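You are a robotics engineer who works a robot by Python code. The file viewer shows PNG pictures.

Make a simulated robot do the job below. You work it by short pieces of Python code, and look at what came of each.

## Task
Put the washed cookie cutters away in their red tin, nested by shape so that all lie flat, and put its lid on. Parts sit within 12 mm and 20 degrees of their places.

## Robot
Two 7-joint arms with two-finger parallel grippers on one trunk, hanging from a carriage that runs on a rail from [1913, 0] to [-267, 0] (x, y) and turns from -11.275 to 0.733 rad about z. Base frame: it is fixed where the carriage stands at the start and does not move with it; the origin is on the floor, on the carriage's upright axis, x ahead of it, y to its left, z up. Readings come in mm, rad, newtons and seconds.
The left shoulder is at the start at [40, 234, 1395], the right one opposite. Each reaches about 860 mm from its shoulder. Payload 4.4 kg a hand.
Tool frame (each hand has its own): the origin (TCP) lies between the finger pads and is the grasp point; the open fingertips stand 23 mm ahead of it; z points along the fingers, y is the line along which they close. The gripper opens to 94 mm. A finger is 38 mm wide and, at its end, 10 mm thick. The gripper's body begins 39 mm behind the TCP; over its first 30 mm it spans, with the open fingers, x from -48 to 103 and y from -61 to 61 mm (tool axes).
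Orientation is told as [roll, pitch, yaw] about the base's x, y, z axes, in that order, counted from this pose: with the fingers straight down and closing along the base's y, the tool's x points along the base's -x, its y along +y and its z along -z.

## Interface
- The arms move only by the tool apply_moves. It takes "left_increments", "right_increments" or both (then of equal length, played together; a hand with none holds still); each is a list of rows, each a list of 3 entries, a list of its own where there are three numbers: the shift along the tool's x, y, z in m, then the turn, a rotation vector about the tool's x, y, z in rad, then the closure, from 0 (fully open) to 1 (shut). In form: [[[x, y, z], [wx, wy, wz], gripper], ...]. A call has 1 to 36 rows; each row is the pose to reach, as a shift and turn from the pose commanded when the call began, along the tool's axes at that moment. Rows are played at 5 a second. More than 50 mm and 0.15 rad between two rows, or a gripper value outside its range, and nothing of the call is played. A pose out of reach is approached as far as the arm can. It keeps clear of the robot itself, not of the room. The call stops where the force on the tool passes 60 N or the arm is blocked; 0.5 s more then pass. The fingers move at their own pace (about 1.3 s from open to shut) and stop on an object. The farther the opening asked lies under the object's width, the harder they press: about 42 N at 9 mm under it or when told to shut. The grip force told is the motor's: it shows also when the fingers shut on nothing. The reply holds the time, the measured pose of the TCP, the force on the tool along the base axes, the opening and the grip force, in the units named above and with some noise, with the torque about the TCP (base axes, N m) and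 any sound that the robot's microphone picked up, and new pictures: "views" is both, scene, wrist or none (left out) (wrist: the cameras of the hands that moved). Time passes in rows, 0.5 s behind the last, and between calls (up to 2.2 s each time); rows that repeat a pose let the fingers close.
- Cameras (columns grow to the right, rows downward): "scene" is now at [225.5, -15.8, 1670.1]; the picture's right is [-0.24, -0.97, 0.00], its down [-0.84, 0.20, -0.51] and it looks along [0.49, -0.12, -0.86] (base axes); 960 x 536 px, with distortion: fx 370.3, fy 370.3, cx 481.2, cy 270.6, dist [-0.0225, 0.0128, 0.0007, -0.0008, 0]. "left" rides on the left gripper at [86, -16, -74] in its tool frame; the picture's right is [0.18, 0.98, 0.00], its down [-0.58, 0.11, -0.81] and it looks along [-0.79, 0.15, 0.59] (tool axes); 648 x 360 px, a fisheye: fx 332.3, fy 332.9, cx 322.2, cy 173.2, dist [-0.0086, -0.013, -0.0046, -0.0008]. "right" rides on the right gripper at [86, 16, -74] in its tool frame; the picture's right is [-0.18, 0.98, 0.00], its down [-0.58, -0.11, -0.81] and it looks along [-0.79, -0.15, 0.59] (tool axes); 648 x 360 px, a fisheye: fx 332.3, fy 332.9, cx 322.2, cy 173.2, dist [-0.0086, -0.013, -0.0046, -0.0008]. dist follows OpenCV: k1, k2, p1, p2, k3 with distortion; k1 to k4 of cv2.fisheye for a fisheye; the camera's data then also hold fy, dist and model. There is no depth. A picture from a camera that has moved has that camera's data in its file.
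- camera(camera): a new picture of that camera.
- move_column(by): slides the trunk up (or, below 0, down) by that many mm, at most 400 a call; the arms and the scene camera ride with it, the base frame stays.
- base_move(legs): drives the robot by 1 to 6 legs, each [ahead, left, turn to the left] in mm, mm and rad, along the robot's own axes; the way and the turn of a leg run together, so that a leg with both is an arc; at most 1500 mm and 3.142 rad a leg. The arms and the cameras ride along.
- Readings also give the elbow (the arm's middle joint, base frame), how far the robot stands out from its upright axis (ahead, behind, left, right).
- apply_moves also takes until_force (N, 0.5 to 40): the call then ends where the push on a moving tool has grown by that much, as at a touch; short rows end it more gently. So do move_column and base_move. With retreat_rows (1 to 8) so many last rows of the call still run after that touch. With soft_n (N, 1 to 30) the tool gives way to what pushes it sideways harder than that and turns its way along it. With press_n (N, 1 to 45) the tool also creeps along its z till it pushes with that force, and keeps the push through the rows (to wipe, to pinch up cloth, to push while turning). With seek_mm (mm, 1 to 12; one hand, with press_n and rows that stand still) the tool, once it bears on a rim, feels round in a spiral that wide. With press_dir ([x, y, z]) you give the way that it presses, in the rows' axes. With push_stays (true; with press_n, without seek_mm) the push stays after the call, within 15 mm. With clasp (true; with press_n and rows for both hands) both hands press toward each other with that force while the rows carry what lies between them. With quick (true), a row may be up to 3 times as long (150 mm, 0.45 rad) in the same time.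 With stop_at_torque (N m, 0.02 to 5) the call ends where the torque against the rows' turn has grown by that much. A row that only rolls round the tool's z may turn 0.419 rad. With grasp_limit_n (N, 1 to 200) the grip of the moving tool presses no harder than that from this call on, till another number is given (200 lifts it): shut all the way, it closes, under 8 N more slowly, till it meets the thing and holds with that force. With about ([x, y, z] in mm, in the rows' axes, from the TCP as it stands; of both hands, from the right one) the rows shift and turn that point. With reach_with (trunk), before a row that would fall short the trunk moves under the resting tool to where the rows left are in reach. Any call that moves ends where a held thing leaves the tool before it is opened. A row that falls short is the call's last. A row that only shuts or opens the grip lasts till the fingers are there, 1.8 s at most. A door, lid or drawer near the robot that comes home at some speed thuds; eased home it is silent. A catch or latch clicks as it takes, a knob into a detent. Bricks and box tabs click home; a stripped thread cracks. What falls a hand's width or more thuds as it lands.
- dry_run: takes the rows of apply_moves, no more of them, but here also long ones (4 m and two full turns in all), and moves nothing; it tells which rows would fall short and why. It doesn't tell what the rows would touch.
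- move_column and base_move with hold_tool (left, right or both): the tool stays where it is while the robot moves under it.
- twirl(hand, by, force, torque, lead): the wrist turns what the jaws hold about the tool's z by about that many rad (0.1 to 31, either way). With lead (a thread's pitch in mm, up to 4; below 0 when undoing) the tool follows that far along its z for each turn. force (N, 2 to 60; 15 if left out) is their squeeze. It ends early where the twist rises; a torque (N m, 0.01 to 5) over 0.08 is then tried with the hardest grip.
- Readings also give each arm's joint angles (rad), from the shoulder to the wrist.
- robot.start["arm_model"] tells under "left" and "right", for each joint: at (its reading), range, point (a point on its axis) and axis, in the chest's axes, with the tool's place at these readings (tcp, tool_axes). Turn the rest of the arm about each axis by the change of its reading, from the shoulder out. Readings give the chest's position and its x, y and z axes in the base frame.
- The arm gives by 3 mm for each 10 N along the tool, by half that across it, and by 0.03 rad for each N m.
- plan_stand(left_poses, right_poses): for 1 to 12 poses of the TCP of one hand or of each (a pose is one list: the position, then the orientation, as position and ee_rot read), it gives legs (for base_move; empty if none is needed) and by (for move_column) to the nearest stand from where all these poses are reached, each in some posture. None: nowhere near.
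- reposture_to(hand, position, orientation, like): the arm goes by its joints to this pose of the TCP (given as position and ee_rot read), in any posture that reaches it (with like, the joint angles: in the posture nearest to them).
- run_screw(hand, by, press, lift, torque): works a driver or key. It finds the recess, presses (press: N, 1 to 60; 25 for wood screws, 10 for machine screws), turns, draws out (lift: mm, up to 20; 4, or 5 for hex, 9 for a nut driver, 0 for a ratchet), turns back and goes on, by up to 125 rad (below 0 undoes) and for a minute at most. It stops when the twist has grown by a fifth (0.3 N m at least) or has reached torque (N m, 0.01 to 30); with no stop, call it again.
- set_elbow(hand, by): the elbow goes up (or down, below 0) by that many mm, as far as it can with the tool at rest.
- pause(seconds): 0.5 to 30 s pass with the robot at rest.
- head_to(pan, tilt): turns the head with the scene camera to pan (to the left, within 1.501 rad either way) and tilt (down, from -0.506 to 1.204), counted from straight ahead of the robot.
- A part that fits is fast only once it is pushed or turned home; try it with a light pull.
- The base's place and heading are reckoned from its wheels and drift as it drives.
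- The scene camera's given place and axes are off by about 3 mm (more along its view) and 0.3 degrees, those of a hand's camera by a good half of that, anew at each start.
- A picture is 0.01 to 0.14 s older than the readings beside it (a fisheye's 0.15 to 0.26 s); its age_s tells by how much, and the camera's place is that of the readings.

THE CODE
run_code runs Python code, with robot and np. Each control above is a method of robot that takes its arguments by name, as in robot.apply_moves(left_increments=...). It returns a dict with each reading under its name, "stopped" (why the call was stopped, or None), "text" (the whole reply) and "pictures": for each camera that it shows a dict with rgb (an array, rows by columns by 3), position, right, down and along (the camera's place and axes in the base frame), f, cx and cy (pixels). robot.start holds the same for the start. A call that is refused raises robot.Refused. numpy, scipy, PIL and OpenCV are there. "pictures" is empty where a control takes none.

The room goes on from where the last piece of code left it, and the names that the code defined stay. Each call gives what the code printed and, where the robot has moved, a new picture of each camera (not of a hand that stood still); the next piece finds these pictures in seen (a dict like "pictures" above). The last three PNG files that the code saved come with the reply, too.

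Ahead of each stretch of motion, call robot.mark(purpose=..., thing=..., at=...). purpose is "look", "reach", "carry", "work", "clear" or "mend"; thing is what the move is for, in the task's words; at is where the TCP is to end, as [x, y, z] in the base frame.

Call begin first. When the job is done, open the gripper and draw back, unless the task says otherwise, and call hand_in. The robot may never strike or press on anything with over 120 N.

Request:
begin()

```text
The code runs in /workdir/runs/start0.
time: 0.0
left_position: [576.5, 253.2, 1113.9]
left_ee_rot: [0.0, -0.001, 0.001]
left_contact_force: [0.0, -0.4, 0.0]
left_ft_torque: [0.0, -0.04, 0.02]
left_gripper_width: 94.2
left_grasp_force: 0.2
left_joint angles: [0.749, 0.421, -0.49, 1.522, 0.703, -2.011, 0.469]
left_elbow: [297.2, 375.6, 1156.8]
right_position: [395.4, -211.5, 1142.1]
right_ee_rot: [0.001, 0.001, 0.001]
right_contact_force: [-0.2, 0.2, 0.0]
right_ft_torque: [-0.04, 0.0, 0.02]
right_gripper_width: 94.1
right_grasp_force: 0.1
right_joint angles: [0.834, 0.834, -0.981, 2.227, -1.951, 1.848, -1.948]
right_elbow: [250.8, -492.4, 1228.0]
trunk travel left (down, up): [-612.0, 158.0]
robot x, y, heading: [2.3, -0.4, -0.004]
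stands out: [631.0, 94.0, 454.0, 574.0]
chest position: [-0.5, -0.5, 1395.3]
chest axes: [[1.0, 0.0, 0.0], [0.0, 1.0, 0.0], [0.0, 0.0, 1.0]]
head pan, tilt: [-0.237, 1.037]
at 0 s; pictures: scene, right, left
```

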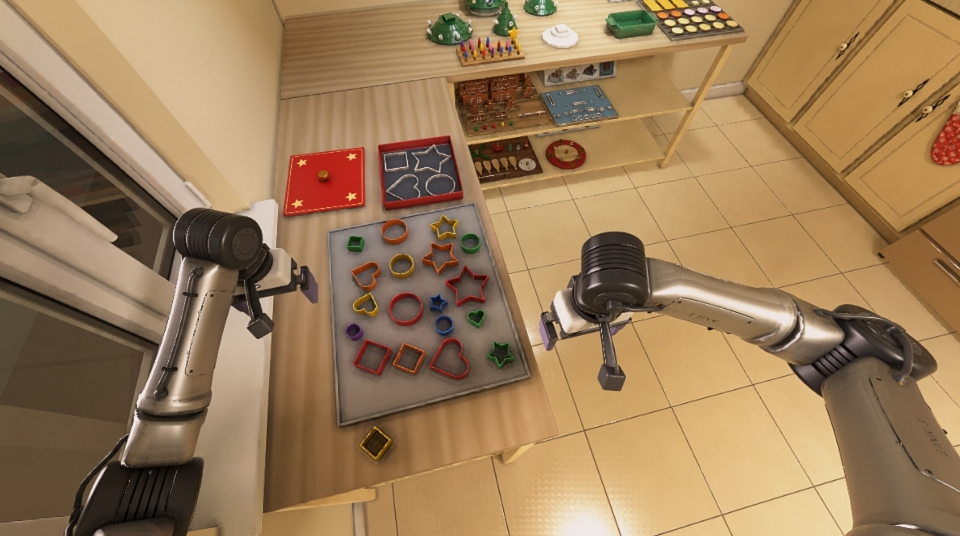

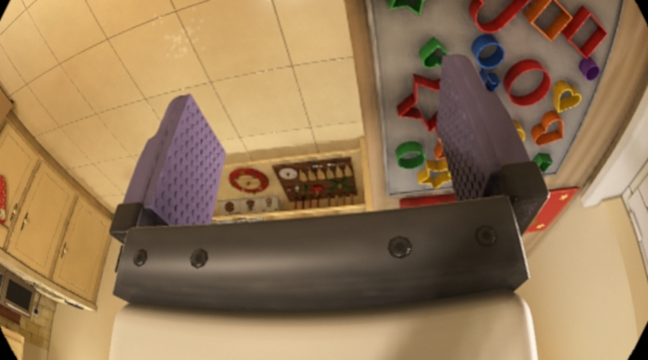

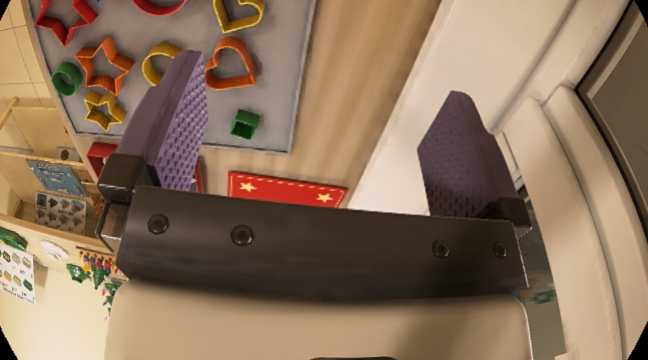

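```python
from PIL import Image
import cv2, os
s=robot.start
print(s.keys())
for k,v in s['pictures'].items():
    print(k,{a:(b if a!='rgb' else b.shape) for a,b in v.items()})
print(s['arm_model'])
def save(name,img,box=None,k=1):
    if box is not None:
        img=img[box[1]:box[3],box[0]:box[2]]
    if k!=1:
        img=cv2.resize(img,None,fx=k,fy=k,interpolation=cv2.INTER_CUBIC)
    Image.fromarray(img).save(name)
im=s['pictures']['scene']['rgb']
save('a.png',im,(270,120,490,230),6)
save('b.png',im,(310,190,550,470),4)
print(os.getcwd())
```

```text
dict_keys(['stopped', 'text', 'time', 'left_position', 'left_ee_rot', 'left_contact_force', 'left_ft_torque', 'left_gripper_width', 'left_grasp_force', 'left_joint angles', 'left_elbow', 'right_position', 'right_ee_rot', 'right_contact_force', 'right_ft_torque', 'right_gripper_width', 'right_grasp_force', 'right_joint angles', 'right_elbow', 'trunk travel left (down, up)', 'robot x, y, heading', 'stands out', 'chest position', 'chest axes', 'head pan, tilt', 'pictures', 'arm_model'])
scene {'position': array([ 225.5,  -15.8, 1670.1]), 'right': array([-0.2355, -0.9719,  0.    ]), 'down': array([-0.8364,  0.2027, -0.5093]), 'along': array([ 0.4949, -0.1199, -0.8606]), 'f': 370.3, 'cx': 481.2, 'cy': 270.6, 'fy': 370.3, 'dist': array([-0.0225,  0.0128,  0.0007, -0.0008,  0.    ]), 'model': 'radial', 'age_s': 0.033, 'rgb': (536, 960, 3)}
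right {'position': array([ 311.5, -195.4, 1218.3]), 'right': array([1.846e-01, 9.828e-01, 1.000e-04]), 'down': array([ 0.5811, -0.1093,  0.8065]), 'along': array([ 0.7926, -0.1488, -0.5913]), 'f': 332.3, 'cx': 322.2, 'cy': 173.2, 'fy': 332.9, 'dist': array([-0.0086, -0.013 , -0.0046, -0.0008]), 'model': 'fisheye', 'age_s': 0.222, 'rgb': (360, 648, 3)}
left {'position': array([ 491.8,  237.2, 1187.9]), 'right': array([-1.834e-01,  9.830e-01, -7.000e-04]), 'down': array([0.5818, 0.1092, 0.8059]), 'along': array([ 0.7923,  0.1474, -0.592 ]), 'f': 332.3, 'cx': 322.2, 'cy': 173.2, 'fy': 332.9, 'dist': array([-0.0086, -0.013 , -0.0046, -0.0008]), 'model': 'fisheye', 'age_s': 0.229, 'rgb': (360, 648, 3)}
{'left': {'at': [0.74805, 0.42132, -0.49131, 1.52193, 0.70319, -2.0101, 0.47019], 'range': [[-1.15192, 2.96706], [-0.40143, 2.56563], [-2.56563, 2.56563], [0.03491, 2.51327], [-2.86234, 2.86234], [-2.00713, 2.00713], [-3.00197, 3.00197]], 'point': [[40.0, 161.4, 0.0], [40.0, 234.4, 0.0], [109.7, 280.3, -75.1], [296.8, 374.1, -236.1], [399.0, 344.8, -213.5], [577.6, 254.0, -119.4], [577.6, 254.0, -174.4]], 'axis': [[0.0, -1.0, 0.0], [0.733, 0.0, 0.6802], [-0.6207, -0.409, 0.6689], [-0.1005, -0.8046, -0.5852], [-0.8069, 0.41, -0.4251], [-0.453, -0.8915, 0.0], [0.0002, 0.0, 1.0]], 'slides': [False, False, False, False, False, False, False], 'tcp': [577.6, 254.0, -281.4], 'tool_axes': [[-1.0, 0.0, 0.0002], [0.0, 1.0, 0.0], [-0.0002, 0.0, -1.0]]}, 'right': {'at': [0.83462, 0.83479, -0.98053, 2.22687, -1.95198, 1.84883, -1.94831], 'range': [[-1.15192, 2.96706], [-0.40143, 2.56563], [-2.56563, 2.56563], [0.03491, 2.51327], [-2.86234, 2.86234], [-2.00713, 2.00713], [-3.00197, 3.00197]], 'point': [[40.0, -161.4, 0.0], [40.0, -234.3, 0.0], [95.9, -317.6, -50.6], [252.3, -494.5, -168.8],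 [317.3, -409.1, -151.4], [395.8, -211.2, -90.8], [395.8, -211.2, -145.8]], 'axis': [[0.0, -1.0, 0.0], [-0.6714, 0.0, -0.7411], [0.4975, -0.7412, -0.4507], [0.2521, -0.3737, 0.8927], [0.3544, 0.894, 0.2742], [-0.9296, 0.3685, -0.0001], [-0.0001, -0.0003, -1.0]], 'slides': [False, False, False, False, False, False, False], 'tcp': [395.7, -211.3, -252.8], 'tool_axes': [[-1.0, -0.0001, 0.0001], [-0.0001, 1.0, -0.0003], [-0.0001, -0.0003, -1.0]]}}
/workdir/runs/start0
at 0 s; pictures: a.png, b.png
```

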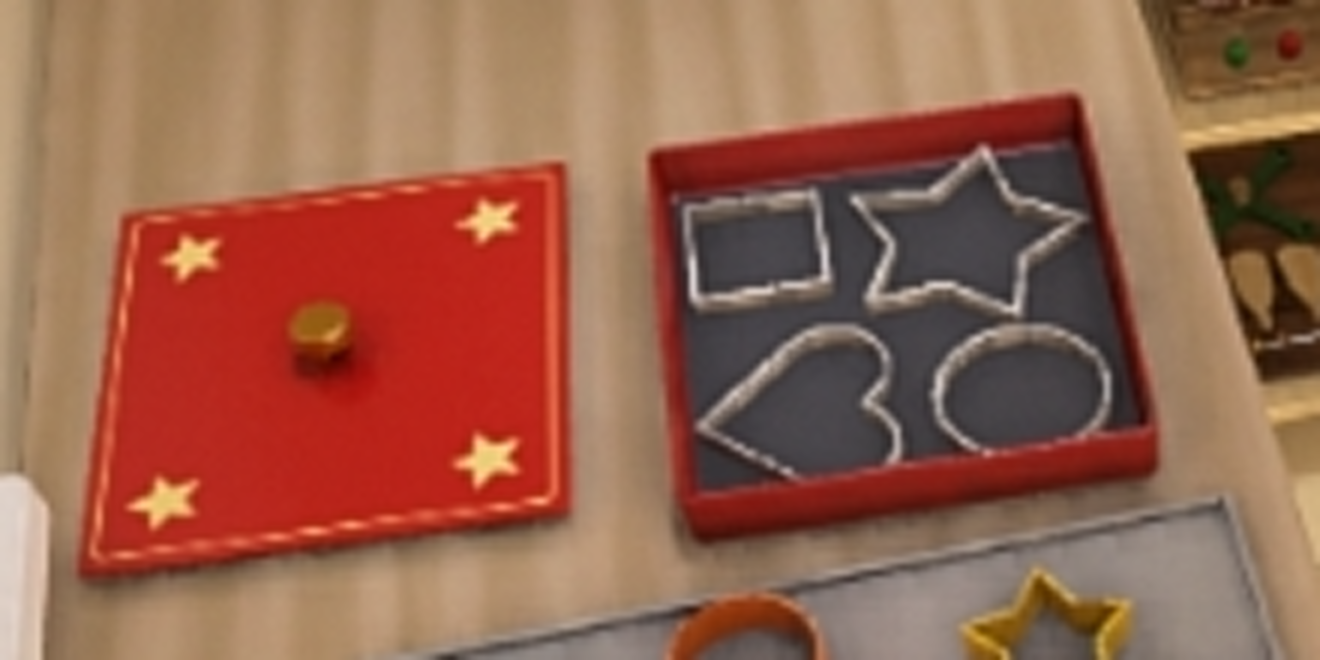

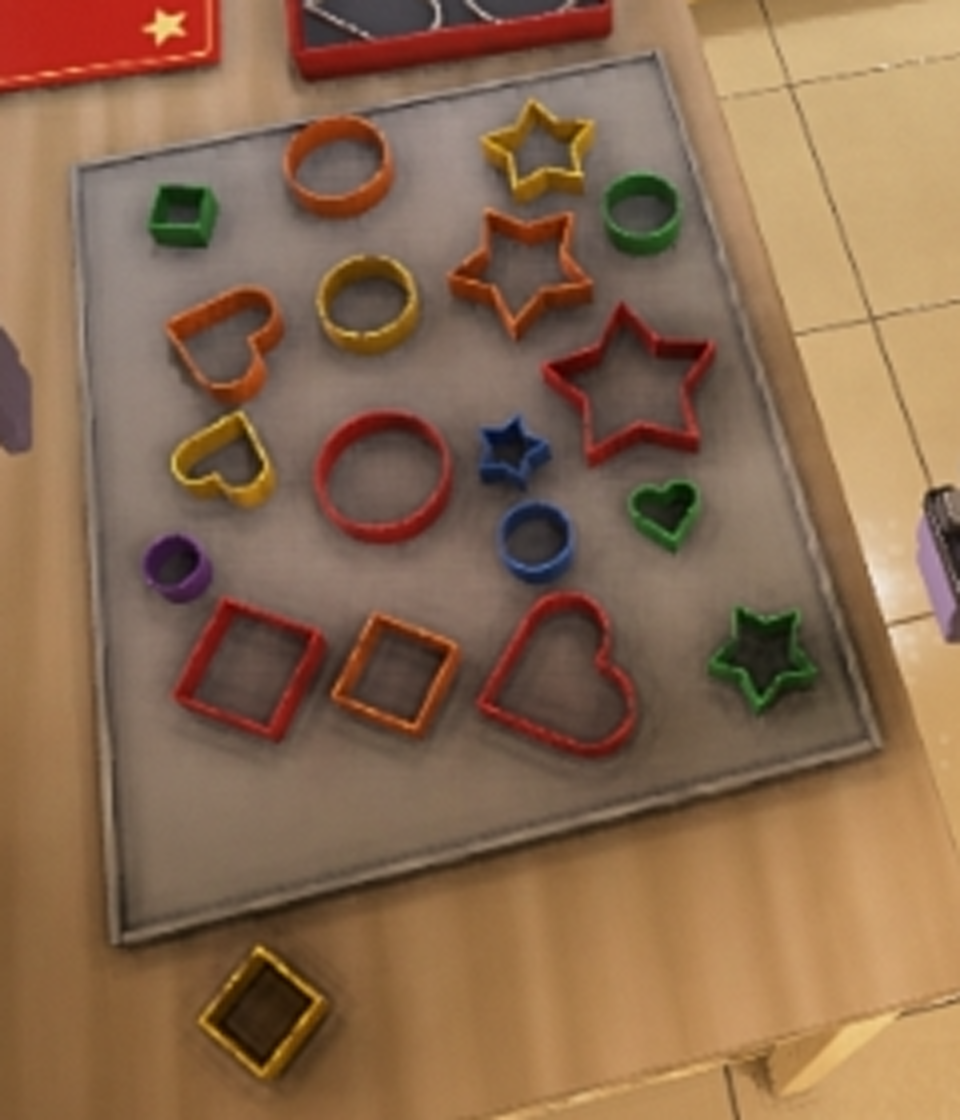

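```python
from scipy.spatial.transform import Rotation as Rot
from scipy.optimize import least_squares
def K(c): return np.array([[c['f'],0,c['cx']],[0,c['fy'],c['cy']],[0,0,1.]])
def Rc(c):
    M=np.array([c['right'],c['down'],c['along']],float)
    u,_,vt=np.linalg.svd(M); return u@vt
def proj(c,P):
    P=np.asarray(P,float); sh=P.shape[:-1]
    Q=(P.reshape(-1,3)-c['position'])@Rc(c).T
    d=c['dist']
    if c['model']=='fisheye':
        r=np.hypot(Q[:,0],Q[:,1])+1e-12; th=np.arctan2(r,Q[:,2])
        td=th*(1+d[0]*th**2+d[1]*th**4+d[2]*th**6+d[3]*th**8)
        x=td*Q[:,0]/r; y=td*Q[:,1]/r
    else:
        a=Q[:,0]/Q[:,2]; b=Q[:,1]/Q[:,2]; r2=a*a+b*b
        k=1+d[0]*r2+d[1]*r2**2+d[4]*r2**3
        x=a*k+2*d[2]*a*b+d[3]*(r2+2*a*a); y=b*k+d[2]*(r2+2*b*b)+2*d[3]*a*b
    return np.stack([c['f']*x+c['cx'],c['fy']*y+c['cy']],-1).reshape(sh+(2,))
def ray(c,uv):
    uv=np.asarray(uv,float); sh=uv.shape[:-1]; p=uv.reshape(-1,2)
    if c['model']=='fisheye':
        x=(p[:,0]-c['cx'])/c['f']; y=(p[:,1]-c['cy'])/c['fy']; td=np.hypot(x,y)+1e-12; th=td.copy(); d=c['dist']
        for _ in range(20): th=td/(1+d[0]*th**2+d[1]*th**4+d[2]*th**6+d[3]*th**8)
        v=np.stack([np.sin(th)*x/td,np.sin(th)*y/td,np.cos(th)],-1)
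    else:
        n=cv2.undistortPoints(p.reshape(-1,1,2),K(c),np.array(c['dist'])).reshape(-1,2)
        v=np.c_[n,np.ones(len(n))]; v/=np.linalg.norm(v,axis=1)[:,None]
    return (v@Rc(c)).reshape(sh+(3,))
def hit(c,uv,z):
    v=ray(c,uv); t=(z-c['position'][2])/v[...,2]
    return c['position']+v*t[...,None]
def tri(obs):
    A=np.zeros((3,3)); b=np.zeros(3)
    for c,uv in obs:
        v=ray(c,uv); M=np.eye(3)-np.outer(v,v); A+=M; b+=M@c['position']
    P=np.linalg.solve(A,b)
    return P,[np.round(proj(c,P)-uv,1) for c,uv in obs]
def ortho(c,z,xr,yr,res=2.0,img=None):
    # top view: up=+x, right=-y ; res px per mm
    xs=np.arange(xr[1],xr[0],-1/res); ys=np.arange(yr[1],yr[0],-1/res)
    X,Y=np.meshgrid(xs,ys,indexing='ij')
    uv=proj(c,np.stack([X,Y,np.full_like(X,z)],-1)).astype(np.float32)
    return cv2.remap(c['rgb'] if img is None else img,uv[...,0],uv[...,1],cv2.INTER_CUBIC)
def avg(cam,n=6):
    L=[robot.camera(camera=cam)['pictures'][cam] for _ in range(n)]
    c=dict(L[-1]); c['rgb']=np.mean([l['rgb'] for l in L],0).round().astype(np.uint8)
    for k in ['position','right','down','along']: c[k]=np.mean([l[k] for l in L],0)
    c['sd']=np.std([l['position'] for l in L],0)
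    return c
S0=avg('scene'); L0=avg('left'); R0=avg('right')
for c in (S0,L0,R0): print(c['position'],c['sd'],c['along'])
save('a.png',L0['rgb'],(0,0,380,240),3.5)
save('b.png',R0['rgb'],(360,0,648,260),4)
save('c.png',S0['rgb'],(270,120,490,230),6)
```

```text
[ 225.5  -15.8 1670.1] [0.00000000e+00 1.77635684e-15 2.27373675e-13] [ 0.4949 -0.1199 -0.8606]
[ 491.8  237.2 1187.9] [0.00000000e+00 2.84217094e-14 2.27373675e-13] [ 0.7923  0.1474 -0.592 ]
[ 311.5 -195.4 1218.3] [0. 0. 0.] [ 0.7926 -0.1488 -0.5913]
at 0 s; pictures: a.png, b.png, c.png
```

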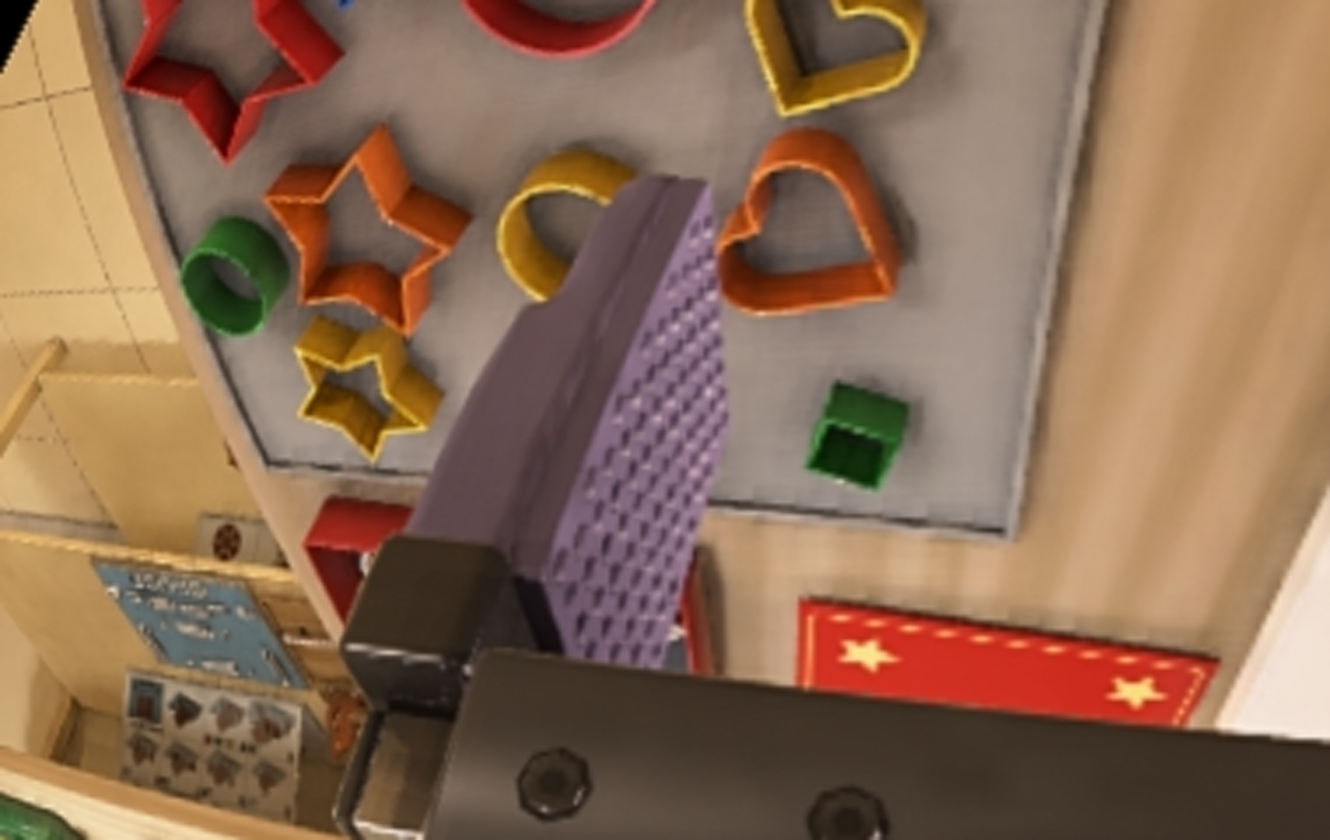

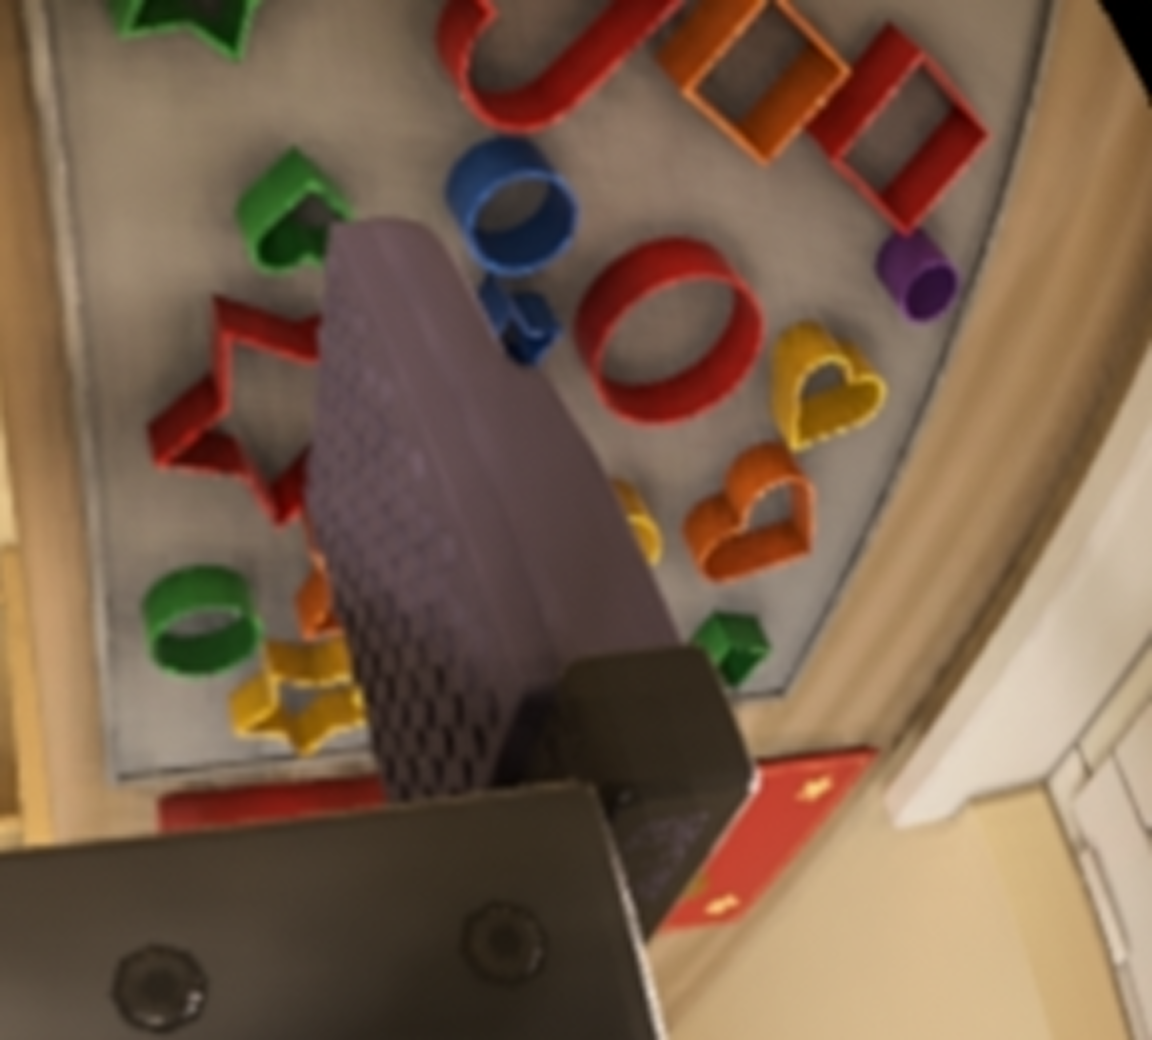

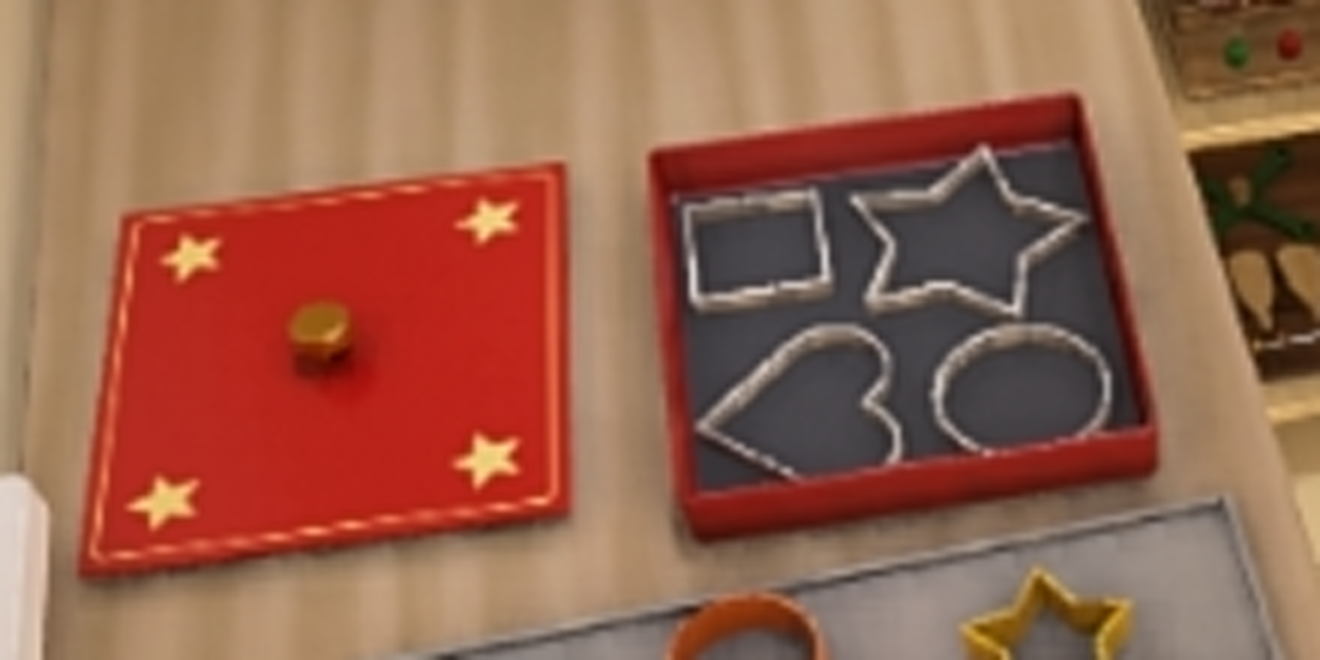

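```python
def o(p,x0,y0,k): return np.array([x0+(p[0]+.5)/k-.5,y0+(p[1]+.5)/k-.5])
sA=lambda p:(S0,o(p,270,120,6)); sB=lambda p:(S0,o(p,310,190,4)); lA=lambda p:(L0,o(p,0,0,3.5)); rA=lambda p:(R0,o(p,360,0,4))
for n,ob in dict(lidstarL=[sA((165,501)),lA((1138,691)),rA((814,788))],lidstarR=[sA((489,459)),lA((868,655))],
   trayFL=[sB((75,166)),lA((1014,537)),rA((785,694))],trayFR=[sB((657,52)),lA((267,468)),rA((115,778))],
   yheart_tip_top=[sB((241,412)),lA((786,113)),rA((797,447))],
   oheart_tip_top=[sB((166,324)),lA((893,295)),rA((808,549))],
   redstar_top=[sB((622,303)),lA((228,163)),rA((280,523))],
   redstar_top2=[sB((715,342)),lA((125,87)),rA((156,465))],
   tin_nr_top=[sA((1156,425)),lA((304,545))],tin_nr_bot=[sA((1156,472)),lA((327,498)),rA((162,797))]).items():
    P,e=tri(ob); print(n,P.round(1),e)
```

```text
lidstarL [1066.3  347.6  825.2] [array([-0.7,  0.8]), array([-0.9,  2.3]), array([-0.4, -1.1])]
lidstarR [1069.5  188.9  812.9] [array([0.2, 0.2]), array([0.2, 0.3])]
trayFL [935.8 259.8 826.9] [array([-1. ,  1.1]), array([-1.5,  2.6]), array([-0.7, -1. ])]
trayFR [ 941.7 -165.9  825.4] [array([-0.4,  0.9]), array([-0.1,  1.5]), array([-0.8, -0.1])]
yheart_tip_top [697.5 156.8 850.7] [array([-1. ,  1.1]), array([-2.1,  2.9]), array([-0.6, -0.9])]
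oheart_tip_top [775.6 198.  846.7] [array([-0.5,  1. ]), array([-1.1,  2.5]), array([-0.4, -0.7])]
redstar_top [723.1 -91.7 846. ] [array([-0.6,  0.7]), array([-0.7,  1.8]), array([-0.7, -0.7])]
redstar_top2 [ 680.5 -143.8  845.8] [array([-0.5,  0.6]), array([-0.9,  2.4]), array([-0.5, -1.3])]
tin_nr_top [ 978.1 -141.5  847.2] [array([0.4, 0.6]), array([0.3, 1. ])]
tin_nr_bot [ 972.9 -137.4  819.6] [array([-0.2,  0.6]), array([-0.4,  2.1]), array([-0.4, -1.2])]
at 0 s; pictures: none, as the robot has not moved
```

```python
def grid(img,xr,yr,res,step=50):
    img=img.copy()
    for x in range(int(np.ceil(xr[0]/step)*step),int(xr[1])+1,step):
        r=int(round((xr[1]-x)*res)); cv2.line(img,(0,r),(12,r),(0,255,255),1); cv2.putText(img,str(x),(14,r+4),0,0.4,(0,255,255),1)
        for y in range(int(np.ceil(yr[0]/step)*step),int(yr[1])+1,step):
            c=int(round((yr[1]-y)*res)); cv2.drawMarker(img,(c,r),(0,255,255),cv2.MARKER_CROSS,5,1)
    for y in range(int(np.ceil(yr[0]/step)*step),int(yr[1])+1,step):
        c=int(round((yr[1]-y)*res)); cv2.putText(img,str(y),(c-10,12),0,0.4,(0,255,255),1)
    return img
xr,yr=(350,1300),(-250,500)
save('a.png',grid(ortho(S0,846,xr,yr,1.5),xr,yr,1.5))
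xr,yr=(950,1260),(-200,160)
save('b.png',grid(ortho(S0,830,xr,yr,3.5),xr,yr,3.5))
```

```text
at 0 s; pictures: a.png, b.png
```

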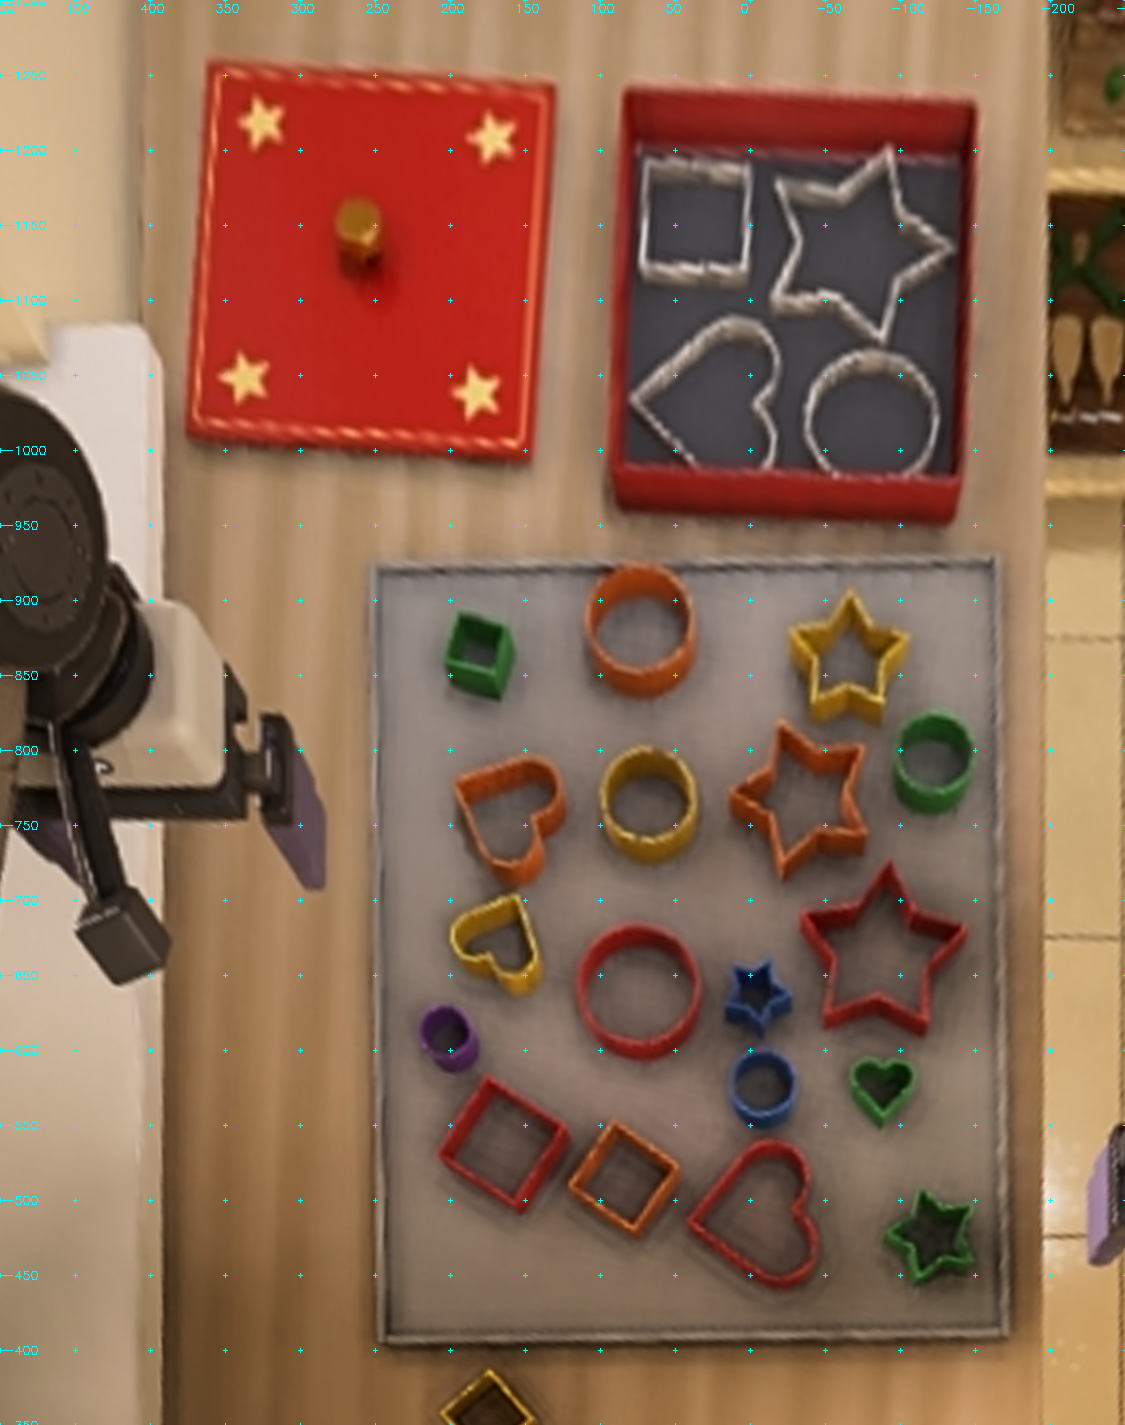

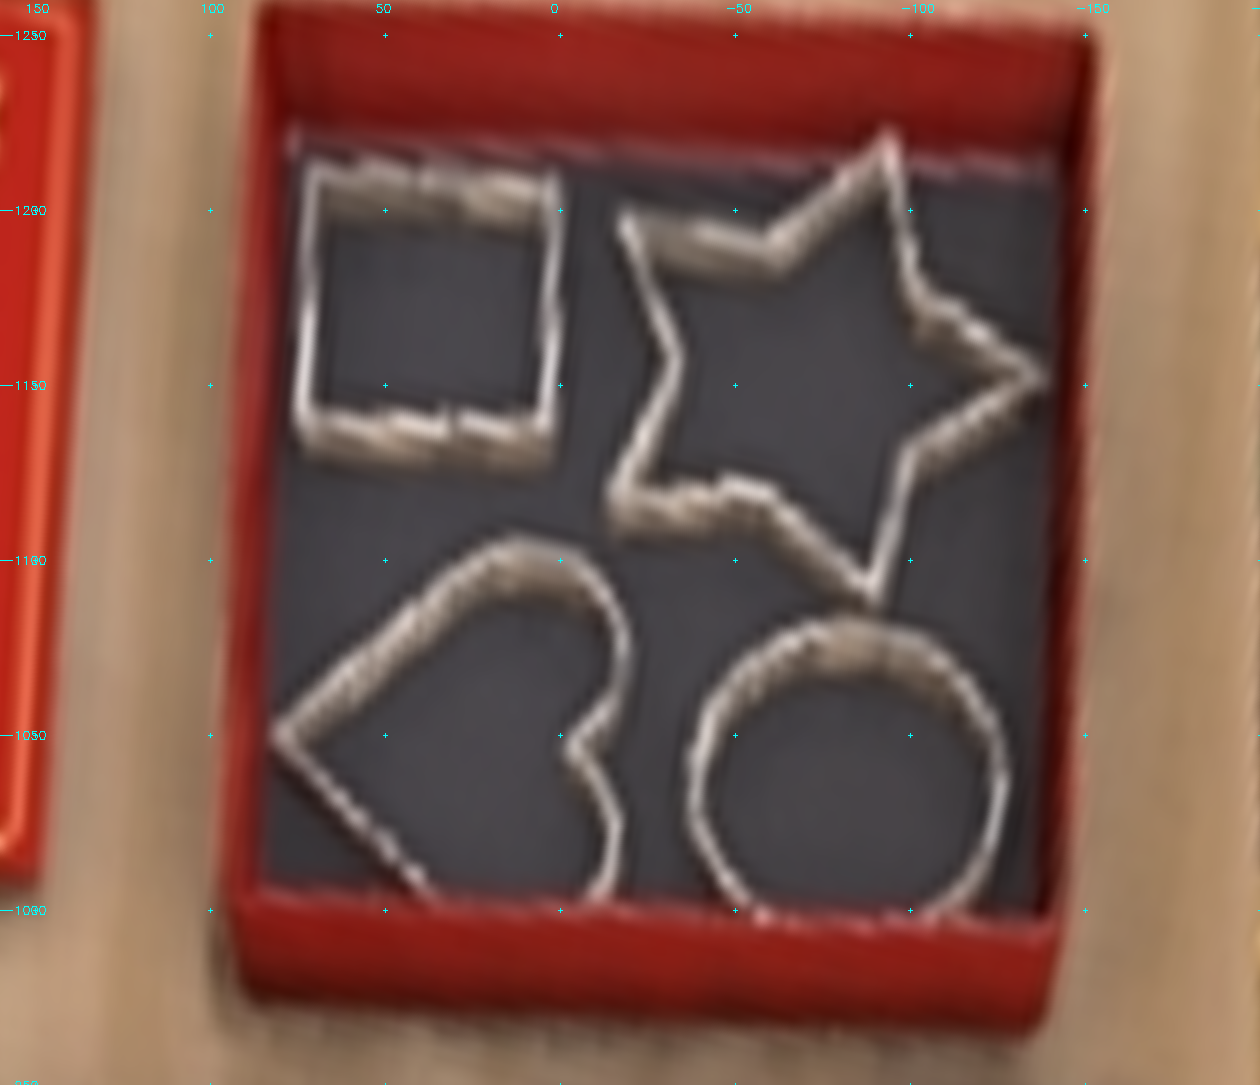

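```python
R_DOWN=np.diag([-1.,1,-1])
def Rtool(rpy): return Rot.from_euler('xyz',rpy).as_matrix()@R_DOWN
def tool_cam(c,p,rpy):
    R=Rtool(rpy); d=dict(c); d['position']=R.T@(c['position']-np.array(p))
    for k in ['right','down','along']: d[k]=R.T@c[k]
    return d
Lt=tool_cam(L0,s['left_position'],s['left_ee_rot']); Rt=tool_cam(R0,s['right_position'],s['right_ee_rot'])
print(Lt['position'],Lt['along'],Lt['right'],Rt['position'],Rt['along'],Rt['right'])
def padview(ct,y):
    xs=np.arange(-40,40,0.125); zs=np.arange(-45,35,0.125)
    Z,X=np.meshgrid(zs,xs,indexing='ij')
    uv=proj(ct,np.stack([X,np.full_like(X,y),Z],-1)).astype(np.float32)
    im=cv2.remap(ct['rgb'],uv[...,0],uv[...,1],cv2.INTER_CUBIC)
    im=np.clip(im*1.5,0,255).astype(np.uint8)
    for x in range(-40,40,10):
        for z in range(-40,35,10):
            cv2.drawMarker(im,(int((x+40)*8),int((z+45)*8)),(0,255,255) if x or z else (255,0,0),cv2.MARKER_CROSS,7,1)
    return im
save('a.png',np.vstack([np.hstack([padview(Lt,47),padview(Lt,-47)]),np.hstack([padview(Rt,47),padview(Rt,-47)])]))
for nm,kw in dict(
  tinL=dict(left_poses=[[1165,38,900,0,0,0],[1035,25,900,0,0,0]]),
  tinR=dict(right_poses=[[1140,-72,900,0,0,0],[1035,-82,900,0,0,0]]),
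  allL=dict(left_poses=[[1165,38,900,0,0,0],[1035,25,900,0,0,0],[490,-5,860,0,0,0],[540,165,860,0,0,0]]),
  allL2=dict(left_poses=[[1165,38,900,0,0,0],[1035,25,900,0,0,0],[490,-5,860,0,0,0],[355,175,860,0,0,0]]),
  allR=dict(right_poses=[[1140,-72,900,0,0,0],[1035,-82,900,0,0,0],[475,-120,860,0,0,0],[610,200,860,0,0,0]]),
  both=dict(left_poses=[[1165,38,900,0,0,0],[1035,25,900,0,0,0],[490,-5,860,0,0,0],[355,175,860,0,0,0]],right_poses=[[1140,-72,900,0,0,0],[1035,-82,900,0,0,0],[475,-120,860,0,0,0],[640,75,860,0,0,0]]),
  ).items():
    try: print(nm,robot.plan_stand(**kw)['text'])
    except Exception as e: print(nm,'ERR',e)
```

```text
[ 84.6419153  -15.91529201 -74.08467894] [-0.79185461  0.14660763  0.59279215] [1.82417517e-01 9.83182908e-01 5.17582772e-04] [ 83.9600161   16.25999991 -76.09985611] [-0.79304171 -0.15018296  0.59035737] [-1.85582515e-01  9.82614703e-01  6.97032261e-04]
tinL legs: [[675.0, 0.0, 0.0]]
by: -100.0
tinR legs: [[675.0, 0.0, 0.0]]
by: 0.0
allL legs: [[675.0, 0.0, 0.0]]
by: -100.0
allL2 legs: [[675.0, 0.0, 0.0]]
by: -100.0
allR legs: [[525.0, 0.0, 0.0], [0.0, 0.0, 0.262]]
by: -100.0
both legs: [[675.0, 0.0, 0.0]]
by: -100.0
at 0 s; pictures: scene, a.png
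```

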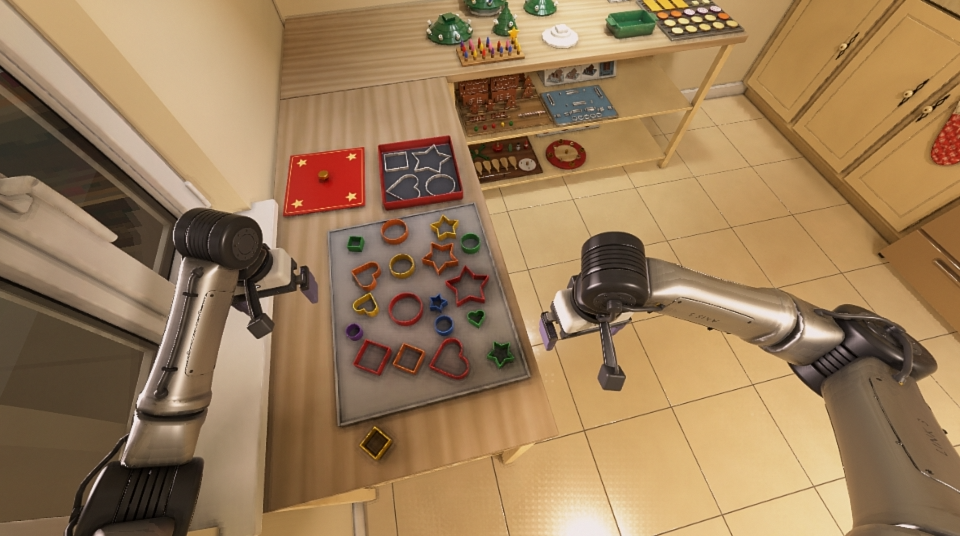

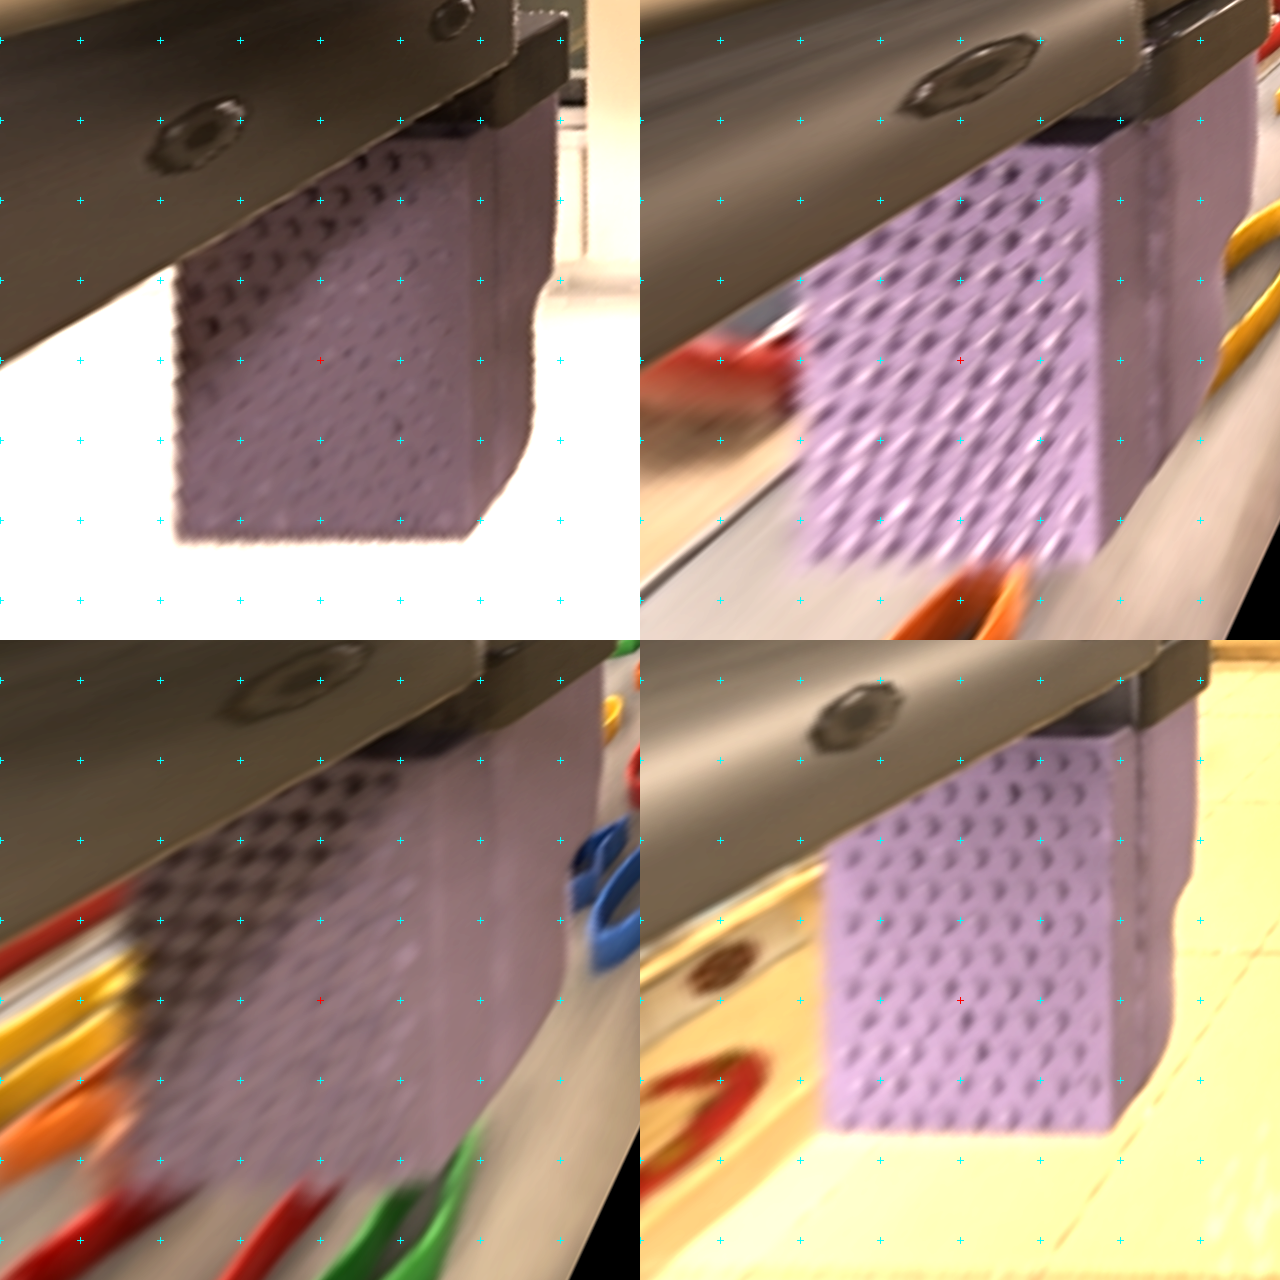

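```python
save('a.png',S0['rgb'],(0,0,330,330),4)
save('b.png',L0['rgb'],(320,0,648,360),3.5)
save('c.png',S0['rgb'],(150,300,480,536),4)
```

```text
at 0 s; pictures: a.png, b.png, c.png
```

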